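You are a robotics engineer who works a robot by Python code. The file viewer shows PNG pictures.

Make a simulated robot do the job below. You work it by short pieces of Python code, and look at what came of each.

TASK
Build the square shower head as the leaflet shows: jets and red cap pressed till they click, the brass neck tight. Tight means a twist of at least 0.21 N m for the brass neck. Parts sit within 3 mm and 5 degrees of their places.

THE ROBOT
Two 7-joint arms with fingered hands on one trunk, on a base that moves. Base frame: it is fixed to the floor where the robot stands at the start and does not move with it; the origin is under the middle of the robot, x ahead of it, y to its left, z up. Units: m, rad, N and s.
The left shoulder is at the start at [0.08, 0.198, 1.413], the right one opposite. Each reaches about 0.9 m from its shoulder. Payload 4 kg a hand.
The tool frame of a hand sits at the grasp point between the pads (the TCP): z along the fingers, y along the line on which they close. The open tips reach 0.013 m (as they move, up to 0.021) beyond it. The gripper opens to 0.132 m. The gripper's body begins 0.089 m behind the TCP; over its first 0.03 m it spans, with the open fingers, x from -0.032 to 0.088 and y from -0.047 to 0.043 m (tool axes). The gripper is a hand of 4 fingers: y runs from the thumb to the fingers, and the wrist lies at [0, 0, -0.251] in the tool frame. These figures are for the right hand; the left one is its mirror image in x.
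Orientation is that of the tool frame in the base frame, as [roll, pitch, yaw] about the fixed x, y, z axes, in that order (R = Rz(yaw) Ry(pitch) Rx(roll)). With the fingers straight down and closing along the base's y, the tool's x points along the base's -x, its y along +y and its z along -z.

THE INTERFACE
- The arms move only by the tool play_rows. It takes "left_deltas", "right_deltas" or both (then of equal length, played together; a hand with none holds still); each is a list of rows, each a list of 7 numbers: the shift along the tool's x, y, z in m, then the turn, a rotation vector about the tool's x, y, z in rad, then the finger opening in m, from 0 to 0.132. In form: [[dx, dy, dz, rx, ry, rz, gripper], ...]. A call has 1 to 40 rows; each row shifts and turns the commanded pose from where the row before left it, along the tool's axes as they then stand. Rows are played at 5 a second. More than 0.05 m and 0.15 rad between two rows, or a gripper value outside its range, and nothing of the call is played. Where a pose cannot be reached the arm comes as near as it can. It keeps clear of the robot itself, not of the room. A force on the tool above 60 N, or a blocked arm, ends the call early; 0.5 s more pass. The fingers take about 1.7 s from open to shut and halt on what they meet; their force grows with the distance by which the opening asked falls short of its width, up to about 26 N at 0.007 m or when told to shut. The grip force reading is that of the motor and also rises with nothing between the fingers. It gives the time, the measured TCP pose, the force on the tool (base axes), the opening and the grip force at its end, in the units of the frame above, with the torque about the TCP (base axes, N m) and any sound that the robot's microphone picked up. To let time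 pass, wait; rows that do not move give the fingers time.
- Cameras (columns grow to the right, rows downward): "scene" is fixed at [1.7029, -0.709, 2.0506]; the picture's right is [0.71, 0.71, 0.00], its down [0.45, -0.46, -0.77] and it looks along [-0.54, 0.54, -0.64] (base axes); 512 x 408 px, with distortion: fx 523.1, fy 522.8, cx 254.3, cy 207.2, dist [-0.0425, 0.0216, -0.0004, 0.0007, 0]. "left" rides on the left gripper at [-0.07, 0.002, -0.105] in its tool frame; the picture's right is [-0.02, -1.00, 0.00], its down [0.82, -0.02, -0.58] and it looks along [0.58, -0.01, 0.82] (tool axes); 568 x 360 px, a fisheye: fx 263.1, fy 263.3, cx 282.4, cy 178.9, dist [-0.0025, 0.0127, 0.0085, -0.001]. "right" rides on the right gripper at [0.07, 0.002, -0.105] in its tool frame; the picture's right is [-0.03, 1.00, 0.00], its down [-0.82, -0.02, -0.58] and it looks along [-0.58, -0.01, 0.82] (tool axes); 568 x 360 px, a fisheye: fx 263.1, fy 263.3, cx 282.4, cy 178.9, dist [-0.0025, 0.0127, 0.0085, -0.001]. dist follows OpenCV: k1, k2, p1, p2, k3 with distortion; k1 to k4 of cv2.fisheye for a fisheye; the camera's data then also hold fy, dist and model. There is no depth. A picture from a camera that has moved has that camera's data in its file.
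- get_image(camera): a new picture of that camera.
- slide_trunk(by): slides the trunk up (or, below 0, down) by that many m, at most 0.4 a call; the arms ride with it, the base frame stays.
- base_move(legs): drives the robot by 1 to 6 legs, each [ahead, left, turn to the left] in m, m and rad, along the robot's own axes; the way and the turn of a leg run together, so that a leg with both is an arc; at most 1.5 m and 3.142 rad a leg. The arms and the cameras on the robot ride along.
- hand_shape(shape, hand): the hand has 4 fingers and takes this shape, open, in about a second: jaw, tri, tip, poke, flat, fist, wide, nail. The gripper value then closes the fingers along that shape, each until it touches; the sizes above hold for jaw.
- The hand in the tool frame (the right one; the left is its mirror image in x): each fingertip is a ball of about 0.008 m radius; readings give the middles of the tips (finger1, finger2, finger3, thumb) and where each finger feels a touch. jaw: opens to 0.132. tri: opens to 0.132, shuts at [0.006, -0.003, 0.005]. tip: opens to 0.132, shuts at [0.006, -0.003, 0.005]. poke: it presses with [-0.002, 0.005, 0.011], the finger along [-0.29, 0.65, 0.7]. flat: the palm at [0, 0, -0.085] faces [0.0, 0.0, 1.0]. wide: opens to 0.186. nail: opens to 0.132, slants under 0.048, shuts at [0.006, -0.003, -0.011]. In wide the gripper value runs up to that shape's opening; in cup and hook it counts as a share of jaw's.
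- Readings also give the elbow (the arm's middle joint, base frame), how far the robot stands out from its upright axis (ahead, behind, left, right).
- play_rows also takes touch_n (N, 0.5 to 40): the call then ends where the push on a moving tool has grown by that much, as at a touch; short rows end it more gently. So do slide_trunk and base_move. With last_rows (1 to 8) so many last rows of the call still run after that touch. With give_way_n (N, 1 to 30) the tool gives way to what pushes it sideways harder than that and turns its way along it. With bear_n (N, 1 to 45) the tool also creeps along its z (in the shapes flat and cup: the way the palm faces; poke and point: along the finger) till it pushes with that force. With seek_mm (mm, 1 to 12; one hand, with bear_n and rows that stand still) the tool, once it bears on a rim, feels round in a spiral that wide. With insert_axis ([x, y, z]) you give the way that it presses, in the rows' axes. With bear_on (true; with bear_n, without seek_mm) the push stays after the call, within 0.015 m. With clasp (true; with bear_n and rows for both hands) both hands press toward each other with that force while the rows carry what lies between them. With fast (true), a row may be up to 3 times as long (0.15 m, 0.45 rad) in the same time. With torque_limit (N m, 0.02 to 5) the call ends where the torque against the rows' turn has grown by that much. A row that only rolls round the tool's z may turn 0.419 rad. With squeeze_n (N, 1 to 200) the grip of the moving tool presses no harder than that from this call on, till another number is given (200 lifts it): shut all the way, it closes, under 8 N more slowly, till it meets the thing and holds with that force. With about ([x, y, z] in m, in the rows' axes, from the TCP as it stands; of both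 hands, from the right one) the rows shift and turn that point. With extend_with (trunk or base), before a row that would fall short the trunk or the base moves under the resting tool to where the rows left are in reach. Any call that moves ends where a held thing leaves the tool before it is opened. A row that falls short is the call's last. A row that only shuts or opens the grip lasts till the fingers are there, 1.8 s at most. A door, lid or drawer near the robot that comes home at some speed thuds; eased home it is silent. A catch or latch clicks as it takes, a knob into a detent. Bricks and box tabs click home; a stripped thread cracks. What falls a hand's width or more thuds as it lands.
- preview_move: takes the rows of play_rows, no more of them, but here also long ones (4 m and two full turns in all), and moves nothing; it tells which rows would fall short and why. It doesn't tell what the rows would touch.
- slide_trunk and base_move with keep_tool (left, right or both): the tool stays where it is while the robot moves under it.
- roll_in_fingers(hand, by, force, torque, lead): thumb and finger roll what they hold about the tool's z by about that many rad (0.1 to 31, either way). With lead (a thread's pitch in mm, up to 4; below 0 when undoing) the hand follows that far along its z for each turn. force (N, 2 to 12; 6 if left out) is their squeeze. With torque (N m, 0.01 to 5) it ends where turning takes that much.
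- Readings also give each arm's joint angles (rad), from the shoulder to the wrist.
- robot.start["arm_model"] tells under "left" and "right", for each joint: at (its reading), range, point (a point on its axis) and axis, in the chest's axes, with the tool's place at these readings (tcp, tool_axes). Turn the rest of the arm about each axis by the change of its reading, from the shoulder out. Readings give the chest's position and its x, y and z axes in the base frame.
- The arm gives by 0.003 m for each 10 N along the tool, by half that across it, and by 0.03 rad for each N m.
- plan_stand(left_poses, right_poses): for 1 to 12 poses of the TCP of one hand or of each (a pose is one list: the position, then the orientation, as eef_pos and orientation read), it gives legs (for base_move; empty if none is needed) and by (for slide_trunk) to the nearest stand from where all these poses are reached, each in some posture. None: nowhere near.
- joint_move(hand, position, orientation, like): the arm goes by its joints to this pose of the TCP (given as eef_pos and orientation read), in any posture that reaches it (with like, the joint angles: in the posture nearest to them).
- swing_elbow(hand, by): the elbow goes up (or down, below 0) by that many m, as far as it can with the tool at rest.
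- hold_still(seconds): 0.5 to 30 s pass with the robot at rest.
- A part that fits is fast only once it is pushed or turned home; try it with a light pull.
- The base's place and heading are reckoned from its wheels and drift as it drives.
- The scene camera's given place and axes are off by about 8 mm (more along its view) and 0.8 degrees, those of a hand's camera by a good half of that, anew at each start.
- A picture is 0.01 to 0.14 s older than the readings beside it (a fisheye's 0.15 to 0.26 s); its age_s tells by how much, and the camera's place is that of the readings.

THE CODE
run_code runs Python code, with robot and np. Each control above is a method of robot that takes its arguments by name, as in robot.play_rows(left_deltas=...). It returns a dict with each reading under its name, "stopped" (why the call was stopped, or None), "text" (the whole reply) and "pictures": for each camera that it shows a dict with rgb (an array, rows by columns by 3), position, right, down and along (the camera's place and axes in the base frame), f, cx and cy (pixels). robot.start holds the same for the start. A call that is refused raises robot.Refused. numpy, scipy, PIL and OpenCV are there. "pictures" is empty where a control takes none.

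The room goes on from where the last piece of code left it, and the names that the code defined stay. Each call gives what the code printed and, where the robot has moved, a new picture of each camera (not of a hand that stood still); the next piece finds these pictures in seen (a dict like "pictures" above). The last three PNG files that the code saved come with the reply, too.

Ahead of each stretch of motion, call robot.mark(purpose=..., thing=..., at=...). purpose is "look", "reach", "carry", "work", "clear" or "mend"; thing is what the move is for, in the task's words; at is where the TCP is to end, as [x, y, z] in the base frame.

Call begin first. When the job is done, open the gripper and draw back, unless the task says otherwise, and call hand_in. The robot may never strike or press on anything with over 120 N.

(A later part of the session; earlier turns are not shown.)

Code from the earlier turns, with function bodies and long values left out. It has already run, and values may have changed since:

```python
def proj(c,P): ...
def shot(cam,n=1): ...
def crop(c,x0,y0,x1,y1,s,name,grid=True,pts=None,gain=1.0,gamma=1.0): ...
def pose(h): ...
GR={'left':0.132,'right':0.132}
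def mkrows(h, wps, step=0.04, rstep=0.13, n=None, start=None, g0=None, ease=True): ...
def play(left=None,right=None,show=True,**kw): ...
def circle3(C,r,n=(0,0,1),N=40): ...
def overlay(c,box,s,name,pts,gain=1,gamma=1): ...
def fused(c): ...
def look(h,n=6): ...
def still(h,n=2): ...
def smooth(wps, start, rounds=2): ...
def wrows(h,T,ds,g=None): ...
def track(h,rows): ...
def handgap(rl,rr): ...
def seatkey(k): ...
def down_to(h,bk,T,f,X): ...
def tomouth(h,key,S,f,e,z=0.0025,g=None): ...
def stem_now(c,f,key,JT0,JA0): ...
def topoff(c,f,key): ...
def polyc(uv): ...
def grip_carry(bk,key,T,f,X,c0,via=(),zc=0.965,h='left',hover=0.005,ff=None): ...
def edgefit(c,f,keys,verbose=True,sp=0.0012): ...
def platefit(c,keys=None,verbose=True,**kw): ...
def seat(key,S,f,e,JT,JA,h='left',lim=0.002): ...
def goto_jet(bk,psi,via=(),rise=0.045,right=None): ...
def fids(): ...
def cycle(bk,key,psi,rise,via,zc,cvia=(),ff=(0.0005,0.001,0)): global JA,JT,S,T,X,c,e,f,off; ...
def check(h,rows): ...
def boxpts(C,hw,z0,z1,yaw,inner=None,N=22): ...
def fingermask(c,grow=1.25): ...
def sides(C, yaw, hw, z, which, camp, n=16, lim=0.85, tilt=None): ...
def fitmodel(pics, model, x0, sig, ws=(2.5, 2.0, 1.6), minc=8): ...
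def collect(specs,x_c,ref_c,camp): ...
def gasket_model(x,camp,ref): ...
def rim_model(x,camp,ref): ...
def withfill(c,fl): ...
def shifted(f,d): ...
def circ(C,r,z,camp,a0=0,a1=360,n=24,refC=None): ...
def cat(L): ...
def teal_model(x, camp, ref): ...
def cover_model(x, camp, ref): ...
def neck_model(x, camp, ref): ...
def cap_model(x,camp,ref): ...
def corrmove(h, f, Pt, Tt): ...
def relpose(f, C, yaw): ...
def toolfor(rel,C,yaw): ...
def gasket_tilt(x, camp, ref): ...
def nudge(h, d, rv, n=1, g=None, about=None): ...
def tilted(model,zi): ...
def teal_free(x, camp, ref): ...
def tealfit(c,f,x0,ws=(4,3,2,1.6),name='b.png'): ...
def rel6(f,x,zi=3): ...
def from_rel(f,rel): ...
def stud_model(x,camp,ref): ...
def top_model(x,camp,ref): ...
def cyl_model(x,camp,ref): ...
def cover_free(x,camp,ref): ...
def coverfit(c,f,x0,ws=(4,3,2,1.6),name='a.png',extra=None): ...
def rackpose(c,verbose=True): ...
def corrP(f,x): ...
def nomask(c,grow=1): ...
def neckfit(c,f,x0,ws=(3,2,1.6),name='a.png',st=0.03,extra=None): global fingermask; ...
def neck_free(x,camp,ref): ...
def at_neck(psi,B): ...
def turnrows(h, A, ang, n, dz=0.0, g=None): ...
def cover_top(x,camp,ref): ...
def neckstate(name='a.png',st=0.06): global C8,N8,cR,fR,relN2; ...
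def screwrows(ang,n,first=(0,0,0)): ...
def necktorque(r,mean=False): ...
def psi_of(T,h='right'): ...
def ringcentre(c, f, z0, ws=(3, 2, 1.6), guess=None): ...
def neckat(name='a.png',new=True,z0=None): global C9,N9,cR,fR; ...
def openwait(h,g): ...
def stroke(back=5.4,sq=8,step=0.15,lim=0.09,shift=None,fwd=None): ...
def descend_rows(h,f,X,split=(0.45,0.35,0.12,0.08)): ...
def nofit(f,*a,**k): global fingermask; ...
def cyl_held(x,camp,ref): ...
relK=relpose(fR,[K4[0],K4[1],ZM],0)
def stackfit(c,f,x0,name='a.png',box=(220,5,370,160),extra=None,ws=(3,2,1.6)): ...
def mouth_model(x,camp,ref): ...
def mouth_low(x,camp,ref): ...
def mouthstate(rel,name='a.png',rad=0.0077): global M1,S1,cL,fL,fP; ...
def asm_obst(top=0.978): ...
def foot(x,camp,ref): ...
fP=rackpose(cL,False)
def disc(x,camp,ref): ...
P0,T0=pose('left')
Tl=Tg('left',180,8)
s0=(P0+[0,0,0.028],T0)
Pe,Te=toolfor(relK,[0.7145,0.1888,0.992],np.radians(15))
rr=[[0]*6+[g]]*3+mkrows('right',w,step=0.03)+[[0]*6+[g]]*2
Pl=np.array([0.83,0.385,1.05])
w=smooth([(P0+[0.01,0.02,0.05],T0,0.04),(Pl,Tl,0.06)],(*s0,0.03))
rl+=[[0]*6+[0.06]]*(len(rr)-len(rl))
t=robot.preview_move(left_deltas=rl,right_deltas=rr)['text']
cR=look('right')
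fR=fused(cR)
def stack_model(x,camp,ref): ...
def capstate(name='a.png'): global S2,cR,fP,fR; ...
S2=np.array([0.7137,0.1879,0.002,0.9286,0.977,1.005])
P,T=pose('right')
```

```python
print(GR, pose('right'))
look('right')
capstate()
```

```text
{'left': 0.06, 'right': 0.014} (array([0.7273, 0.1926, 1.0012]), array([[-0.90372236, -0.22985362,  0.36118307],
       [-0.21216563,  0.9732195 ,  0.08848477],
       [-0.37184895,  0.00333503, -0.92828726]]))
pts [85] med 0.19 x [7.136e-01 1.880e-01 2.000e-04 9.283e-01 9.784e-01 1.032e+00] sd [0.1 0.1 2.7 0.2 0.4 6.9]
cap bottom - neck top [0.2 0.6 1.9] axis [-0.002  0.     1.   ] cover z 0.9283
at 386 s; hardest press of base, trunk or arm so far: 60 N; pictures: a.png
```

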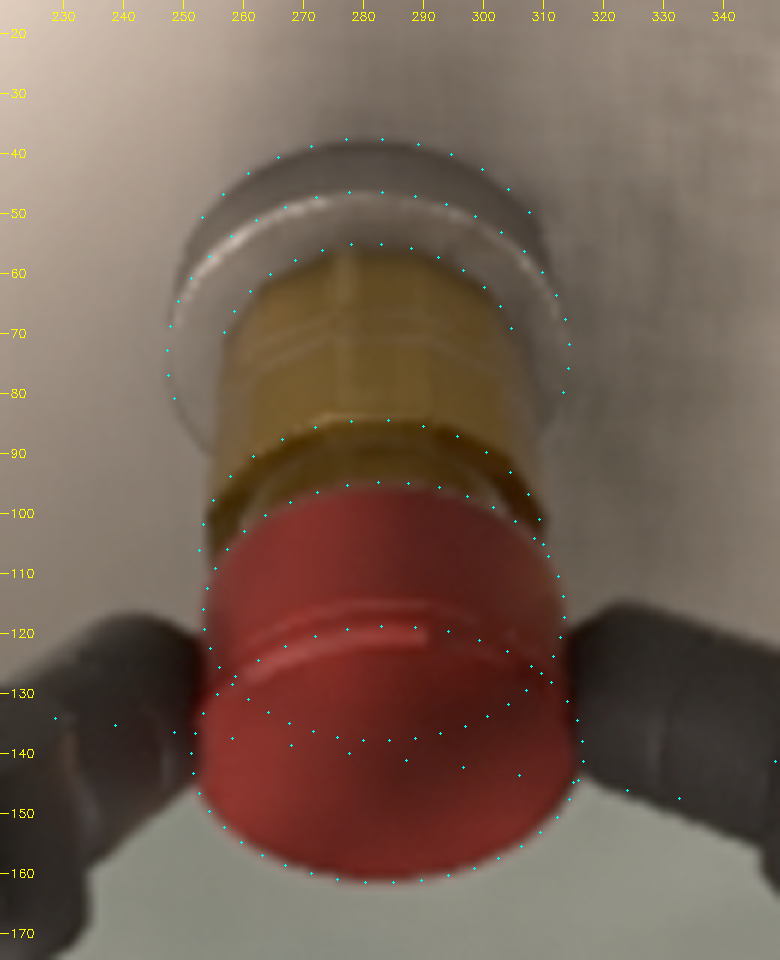

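```python
P,T=pose('right')
robot.mark(purpose='work',thing='red cap',at=[float(P[0]-0.0001),float(P[1]-0.0004),float(P[2]-0.0095)])
ds=[[-0.0001,-0.0002,-0.001],[0,-0.0002,-0.001]]+[[0,0,-0.0012]]*10
r=play(right=wrows('right',T,ds),touch_n=16)
print(r['text'][:1500])
print(pose('right')[0]-P)
capstate()
```

```text
t 388.7 stopped: None
  left [0.8272, 0.3841, 1.0527] [3.141, -0.136, -0.002] F [0.1, 0.2, 0.2] M [0.0, 0.01, -0.02] gap 0.0595 gf 0.1
  right [0.7278, 0.1917, 0.9914] [3.138, 0.385, -2.909] F [0.0, -1.3, 8.9] M [-0.08, 0.12, 0.05] gap 0.0232 gf 17.7
  > right_touch: [[0.0189, 0.0155, 0.0036], -, -, [0.0175, -0.0145, 0.0047]]
  > right joints allow a turn about the tool's z of: [1.92, -4.363]
  > hardest press of base, trunk or arm so far: 60 N
  > stops so far: 3
t: 388.7
left_eef_pos: [0.8272, 0.3841, 1.0527]
left_orientation: [3.141, -0.136, -0.002]
left_contact_force: [0.1, 0.2, 0.2]
left_moment: [0.0, 0.01, -0.02]
left_finger_gap: 0.0595
left_grip_force: 0.1
left_shape: tip
left_fingertips: [[-0.0175, 0.0384, 0.0056], [0.018, 0.038, 0.004], [0.0177, -0.0379, 0.005], [-0.0183, -0.0381, 0.0056]]
left_joint angles: [-0.003, -0.054, 1.051, 1.089, 1.016, -2.541, -0.548]
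left_elbow: [0.5107, 0.3878, 1.1805]
right_eef_pos: [0.7278, 0.1917, 0.9914]
right_orientation: [3.138, 0.385, -2.909]
right_contact_force: [0.0, -1.3, 8.9]
right_moment: [-0.08, 0.12, 0.05]
right_finger_gap: 0.0232
right_grip_force: 17.7
right_shape: wide
right_fingertips: [[0.0173, 0.0198, 0.0038], [-0.019, 0.0058, 0.0005], [-0.0181, -0.005, 0.0003], [0.018, -0.0202, 0.0055]]
right_touch: [[0.0189, 0.0155, 0.0036], -, -, [0.0175, -0.0145, 0.0047]]
right_joint angles: [-0.567, -0.255, 0.602, 1.749, 2.279, 2.142, 1.119]
right_elbow: [0.3955, 0.0199, 1.1046]
right joints allow a turn about the tool's z of: [1.92, -4.363]
trunk travel left (down, up): [-0.824, 0.016]
robot x, y, heading: [0.2802, 0.1941, -0.004]
stands out: [0.579, 0.275, 0.275, 0.297]
chest position: [0.2775, 0.1911, 1.4116]
chest axes: [[1.0, -0.005, -0.0011], [0.005, 1.0, -0.0001], [0.0011, 0.0001, 1.0]]
hardest press of base, trunk or arm so far: 60 N
stops so far: 3
[ 0.0005 -0.0009 -0.0098]
pts [90] med 0.18 x [ 7.137e-01  1.881e-01 -9.000e-04  9.281e-01  9.779e-01  1.031e+00] sd [0.1 0.1 2.7 0.1 0.4 7.5]
cap bottom - neck top [ 0.2 -0.  -7.7] axis [-0.004 -0.001  1.   ] cover z 0.9281
at 389 s; hardest press of base, trunk or arm so far: 60 N; pictures: scene, right, a.png
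```

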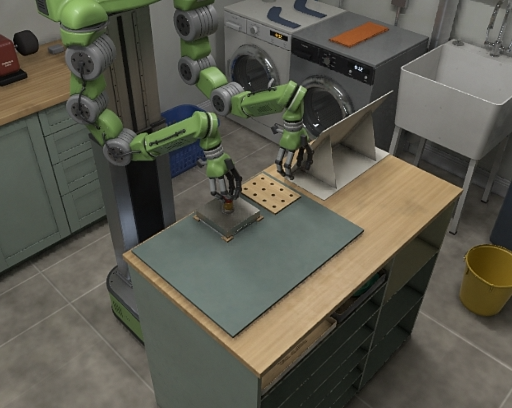

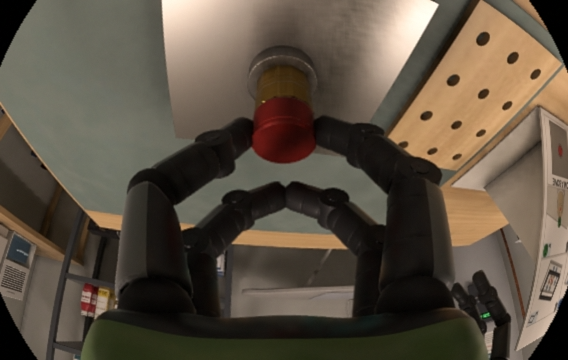

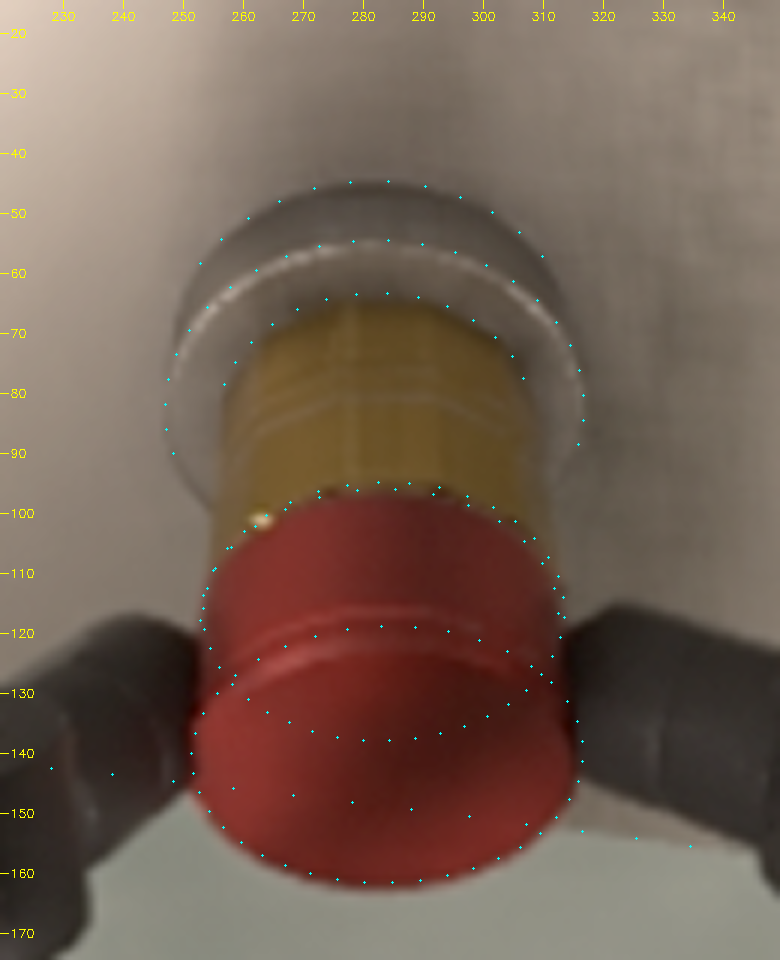

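```python
P1,T=pose('right')
robot.mark(purpose='work',thing='red cap',at=[float(P1[0]),float(P1[1]),float(P1[2]-0.002)])
r=play(right=wrows('right',T,[[0,0,-0.001]]*5),touch_n=12)
print([l for l in r['text'].split('\n') if 'heard' in l or 'sound' in l or 'stopped' in l])
print(pose('right')[0]-P1)
capstate()
```

```text
t 389.9 stopped: None
  left [0.8268, 0.3843, 1.0528] [3.141, -0.136, -0.002] F [0.7, 0.5, 0.1] M [0.04, 0.02, -0.01] gap 0.0595 gf 0.1
  right [0.728, 0.1921, 0.9901] [3.137, 0.383, -2.908] F [-3.7, -1.6, 15.4] M [-0.09, 0.27, 0.0] gap 0.0233 gf 18.4
  > right_touch: [[0.019, 0.0164, 0.0043], -, -, [0.0174, -0.0152, 0.0059]]
  > right joints allow a turn about the tool's z of: [1.92, -4.363]
  > heard: snap
  > hardest press of base, trunk or arm so far: 60 N
  > stops so far: 3
['heard: snap']
[ 0.0002  0.0004 -0.0013]
pts [87] med 0.18 x [ 7.1370e-01  1.8810e-01 -1.0000e-03  9.2810e-01  9.7660e-01  1.0115e+00] sd [0.1 0.1 2.5 0.1 0.3 7.2]
cap bottom - neck top [ 0.3  0.2 -9.4] axis [-0.004 -0.001  1.   ] cover z 0.9281
at 390 s; hardest press of base, trunk or arm so far: 60 N; pictures: scene, a.png
```

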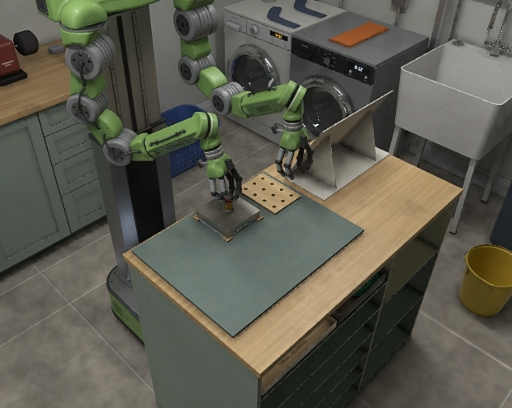

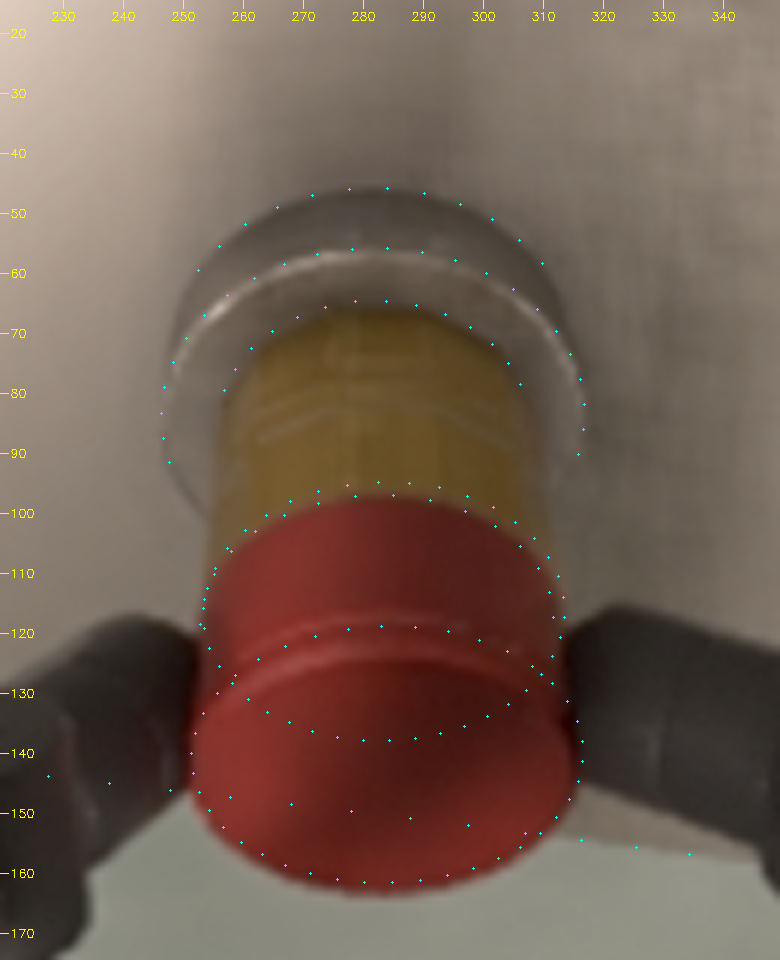

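```python
P2,T=pose('right')
robot.mark(purpose='work',thing='red cap',at=[float(P2[0]),float(P2[1]),float(P2[2]+0.003)])
r=play(right=wrows('right',T,[[0,0,0.002]]*3+[[0,0,0.001]])+still('right',2))
print([l for l in r['text'].split('\n') if 'heard' in l or 'mean' in l])
print(pose('right')[0]-P2)
capstate()
```

```text
t 391.2 stopped: None
  left [0.8275, 0.3844, 1.0527] [3.141, -0.136, -0.002] F [0.0, -0.1, -0.6] M [-0.02, 0.04, 0.04] gap 0.0595 gf 0.2
  right [0.7278, 0.1921, 0.9909] [3.138, 0.38, -2.912] F [-1.0, 0.3, 4.2] M [-0.04, 0.07, 0.01] gap 0.0232 gf 18.0
  > left_mean force: [-0.1, -0.45, 0.15]
  > right_mean force: [-1.39, -0.31, 4.48]
  > right_touch: [[0.0179, 0.0158, 0.0045], -, -, [0.0185, -0.0158, 0.0055]]
  > right joints allow a turn about the tool's z of: [1.92, -4.363]
  > hardest press of base, trunk or arm so far: 60 N
  > stops so far: 3
['left_mean force: [-0.1, -0.45, 0.15]', 'right_mean force: [-1.39, -0.31, 4.48]']
[-0.0002  0.      0.0008]
pts [89] med 0.16 x [7.1370e-01 1.8820e-01 6.0000e-04 9.2810e-01 9.7680e-01 1.0207e+00] sd [0.1 0.1 2.4 0.1 0.3 7.8]
cap bottom - neck top [ 0.3  0.2 -8.6] axis [ 0. -0.  1.] cover z 0.9281
at 391 s; hardest press of base, trunk or arm so far: 60 N; pictures: scene, a.png
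```

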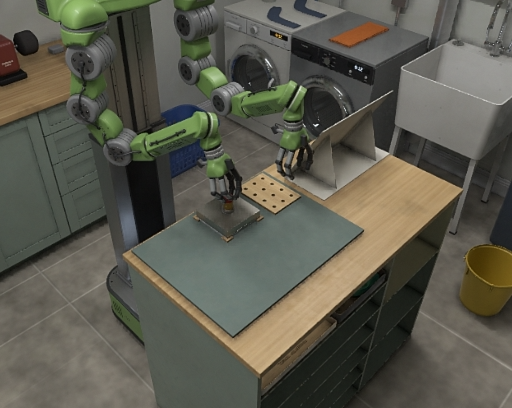

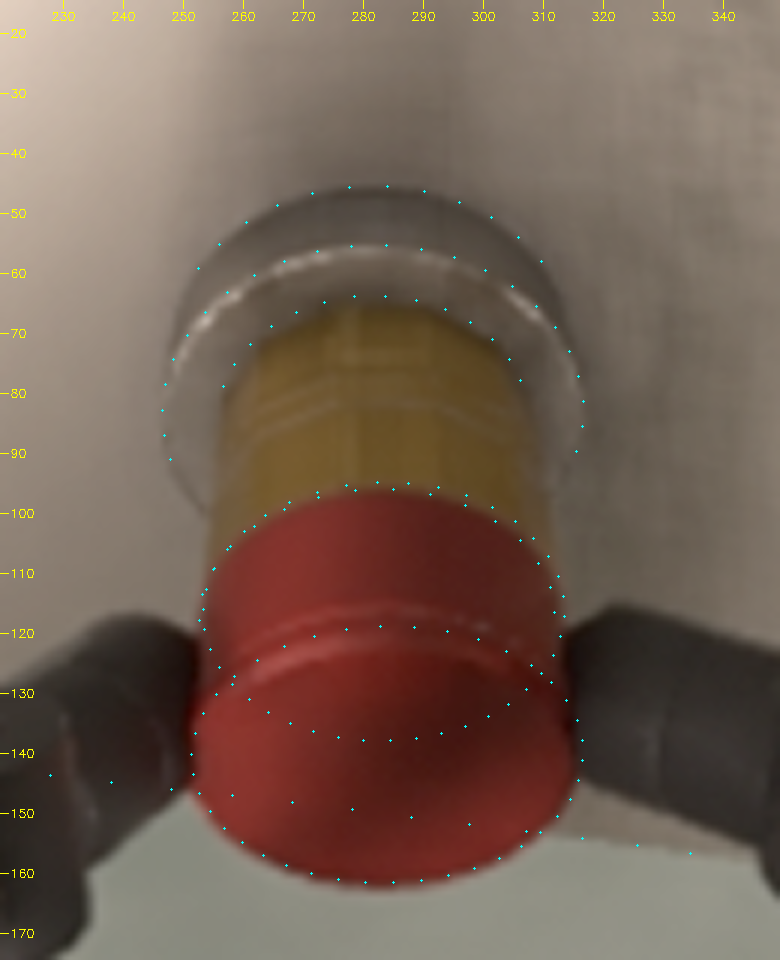

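```python
P3,T=pose('right')
r=play(right=wrows('right',T,[[0,0,0.0014]]*3)+still('right',3))
print([l for l in r['text'].split('\n') if 'heard' in l or 'mean' in l])
print(pose('right')[0]-P3)
capstate()
```

```text
t 392.5 stopped: None
  left [0.8293, 0.3853, 1.052] [3.141, -0.136, -0.002] F [0.5, 0.1, -0.3] M [-0.02, 0.01, -0.01] gap 0.0595 gf 0.1
  right [0.7289, 0.1915, 0.9931] [3.138, 0.382, -2.912] F [-1.3, 1.0, -5.6] M [0.04, -0.07, 0.01] gap 0.0225 gf 18.4
  > left_mean force: [0.08, 0.16, 0.24]
  > right_mean force: [-0.55, 0.59, -4.87]
  > right_touch: [[0.0183, 0.0168, 0.004], -, -, [0.0185, -0.0151, 0.0044]]
  > right joints allow a turn about the tool's z of: [1.92, -4.363]
  > hardest press of base, trunk or arm so far: 60 N
  > stops so far: 3
['left_mean force: [0.08, 0.16, 0.24]', 'right_mean force: [-0.55, 0.59, -4.87]']
[ 0.0011 -0.0006  0.0022]
pts [87] med 0.14 x [ 0.7142  0.1879 -0.0035  0.9281  0.9767  1.0195] sd [0.1 0.1 2.5 0.1 0.3 6.1]
cap bottom - neck top [ 0.1  0.1 -7.5] axis [-0.002  0.     1.   ] cover z 0.9281
at 393 s; hardest press of base, trunk or arm so far: 60 N; pictures: scene, a.png
```

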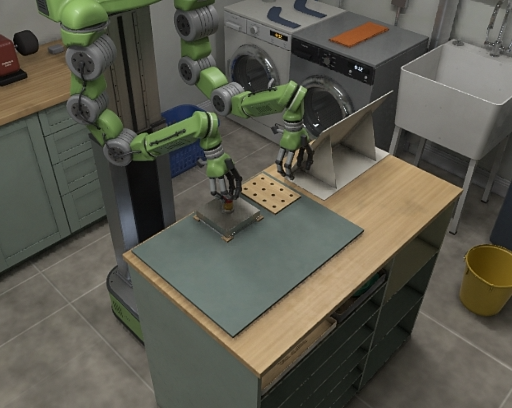

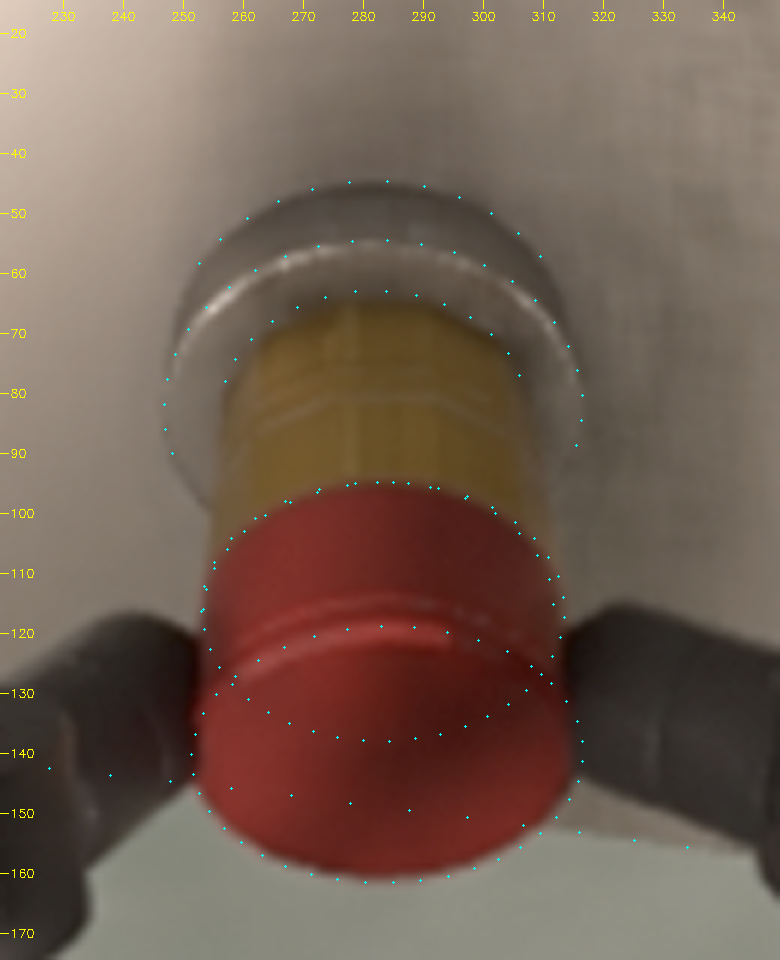

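```python
P4,T=pose('right')
print(P4, pose('left')[0])
```

```text
[0.7289 0.1915 0.9931] [0.8293 0.3853 1.052 ]
at 393 s; hardest press of base, trunk or arm so far: 60 N; pictures: none, as the robot has not moved
```

```python
P4,T=pose('right')
Pa=P4+[0,0,-0.002]
wps=[(Pa+[0.002,0,0.045],T,0.056),(np.array([0.785,0.10,1.085]),T,0.06)]
rowsB=mkrows('right',smooth(wps,(Pa,T,0.05)),step=0.025,start=(Pa,T),g0=0.05)
allr=wrows('right',T,[[0,0,-0.002]])+[[0]*6+[0.05]]*3+rowsB
print(check('right',allr))
print(handgap(still('left',len(allr)),allr))
print(np.round([t[0] for t in track('right',allr)],3))
```

```text
12 rows; every row is in reach | q end [-0.25 -0.23  0.92  1.61  2.16  2.49  0.61] nearest link point [0.042 0.207] max|q6| 2.49 err 0.0000
True
[0.11 0.11 0.11 0.11 0.1  0.09 0.1  0.1  0.11 0.12 0.14 0.15]
[[0.729 0.192 0.991]
 [0.729 0.192 0.991]
 [0.729 0.192 0.991]
 [0.729 0.192 0.991]
 [0.729 0.192 1.002]
 [0.733 0.187 1.023]
 [0.74  0.176 1.041]
 [0.749 0.161 1.053]
 [0.759 0.143 1.062]
 [0.77  0.126 1.071]
 [0.78  0.109 1.08 ]
 [0.785 0.1   1.085]]
at 393 s; hardest press of base, trunk or arm so far: 60 N; pictures: scene
```

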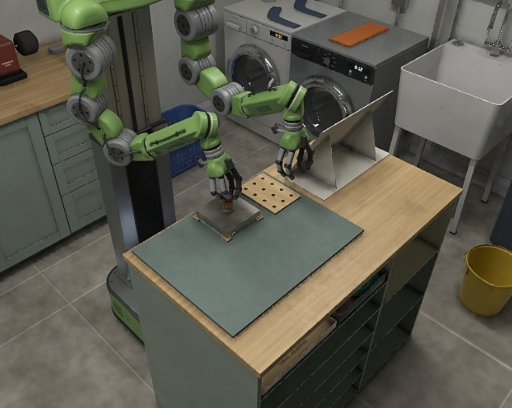

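```python
robot.mark(purpose='clear',thing='red cap',at=[0.785,0.10,1.085])
r=play(right=wrows('right',T,[[0,0,-0.002]])+[[0]*6+[0.05]]*3,show=False)
print(r['right_finger_gap'],r['right_contact_force'],r['stopped'])
ok=r['right_finger_gap']>0.044
k=0
while not ok and k<3:
    r=play(right=[[0]*6+[0.05]],show=False); ok=r['right_finger_gap']>0.044; k+=1; print(r['right_finger_gap'])
if ok:
    c1=look('right')
    r=play(right=rowsB+still('right',1))
    print([l for l in r['text'].split('\n') if 'heard' in l])
    crop(c1,200,0,370,190,5,'a.png')
```

```text
0.0511 [0.4, -0.7, -0.1] None
t 397.4 stopped: None
  left [0.8291, 0.3851, 1.052] [3.141, -0.136, -0.002] F [0.0, -0.9, 1.1] M [0.0, 0.02, 0.01] gap 0.0595 gf 0.0
  right [0.785, 0.1001, 1.0875] [3.138, 0.38, -2.912] F [0.3, -0.1, -0.3] M [0.05, 0.01, 0.02] gap 0.049 gf 0.1
  > right joints allow a turn about the tool's z of: [2.618, -3.84]
  > hardest press of base, trunk or arm so far: 60 N
  > stops so far: 3
[]
at 397 s; hardest press of base, trunk or arm so far: 60 N; pictures: scene, right, a.png
```

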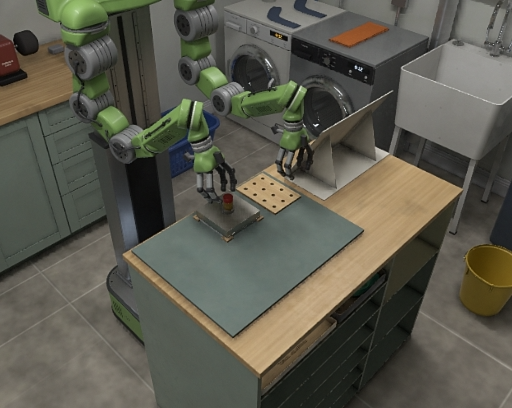

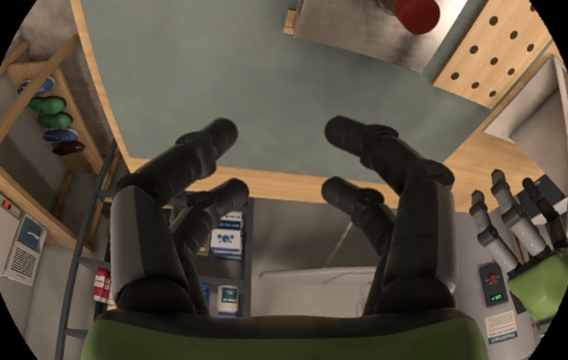

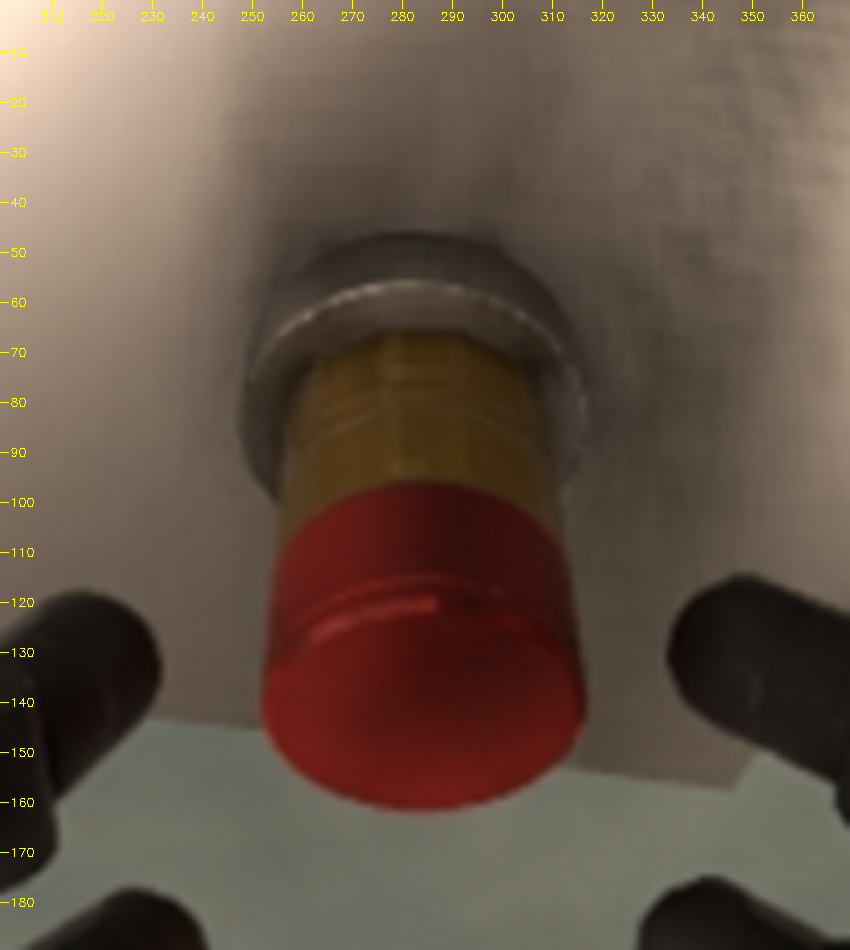

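```python
s=shot('scene',8)
crop(s,170,150,310,260,7,'a.png')
crop(s,110,80,480,340,3,'b.png')
cl=look('left')
crop(cl,0,0,568,360,2,'c.png')
```

```text
at 397 s; hardest press of base, trunk or arm so far: 60 N; pictures: a.png, b.png, c.png
```

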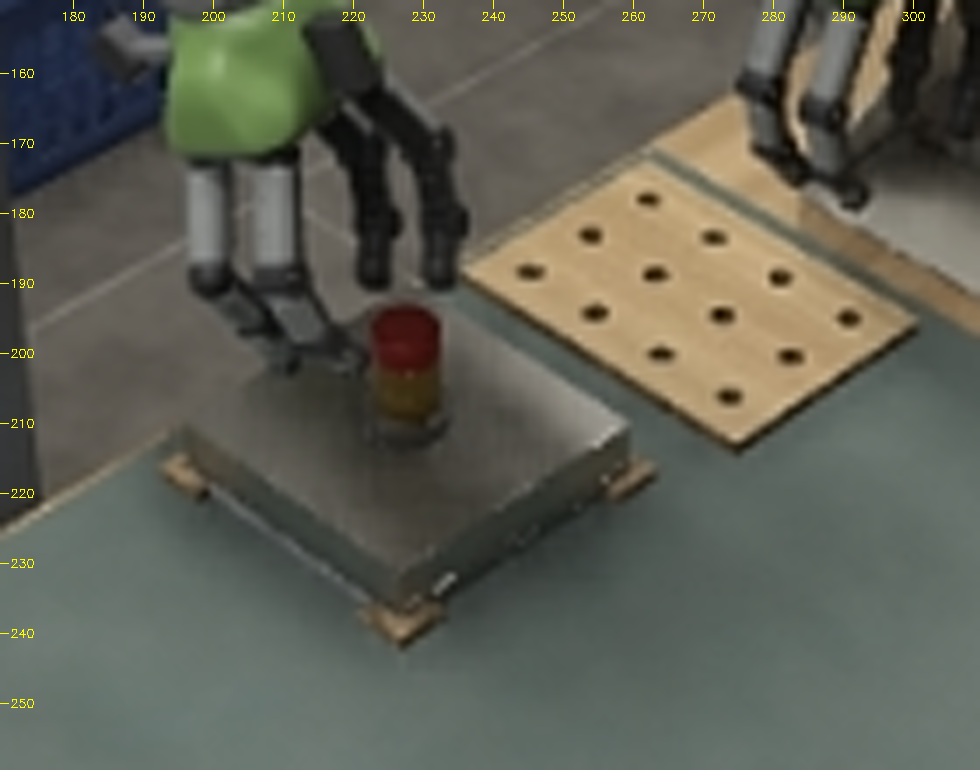

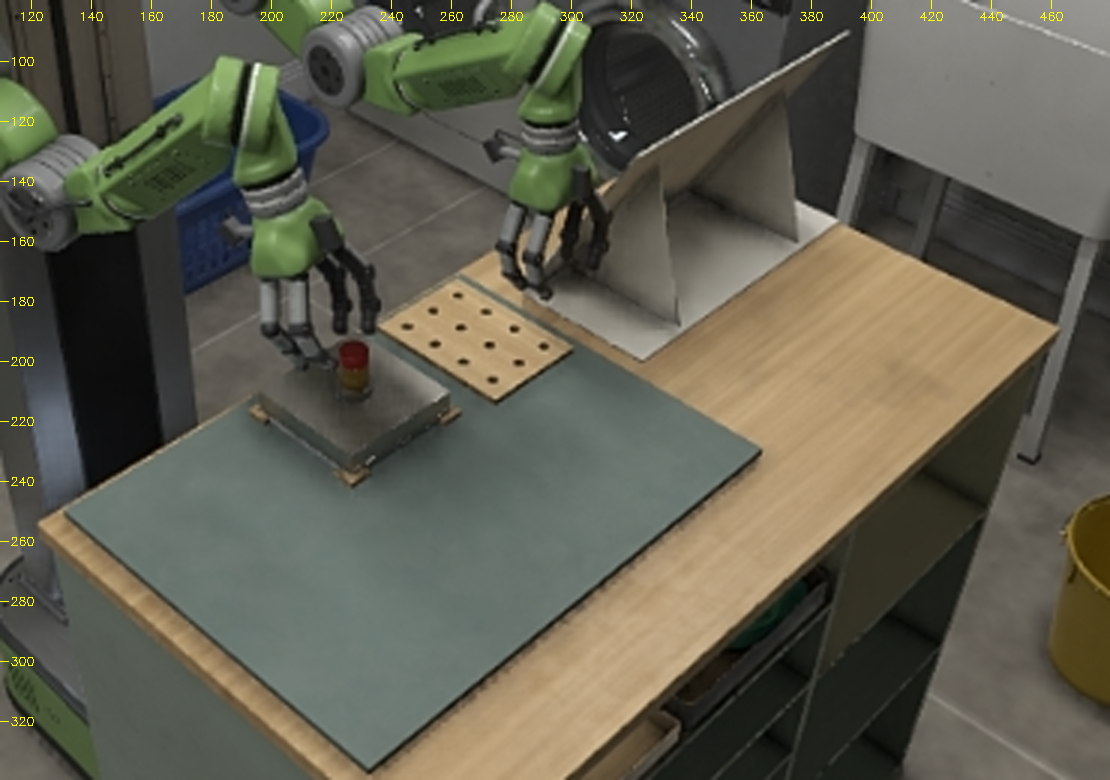

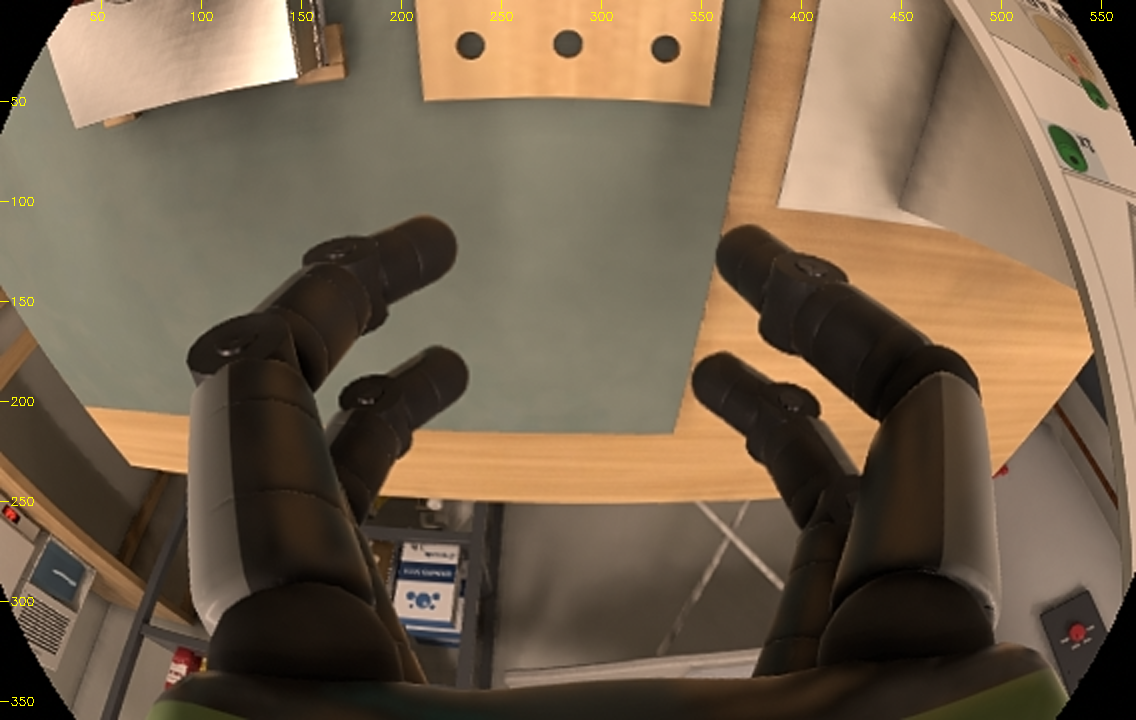

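Request:
hand_in()

```text
Handed in.
```

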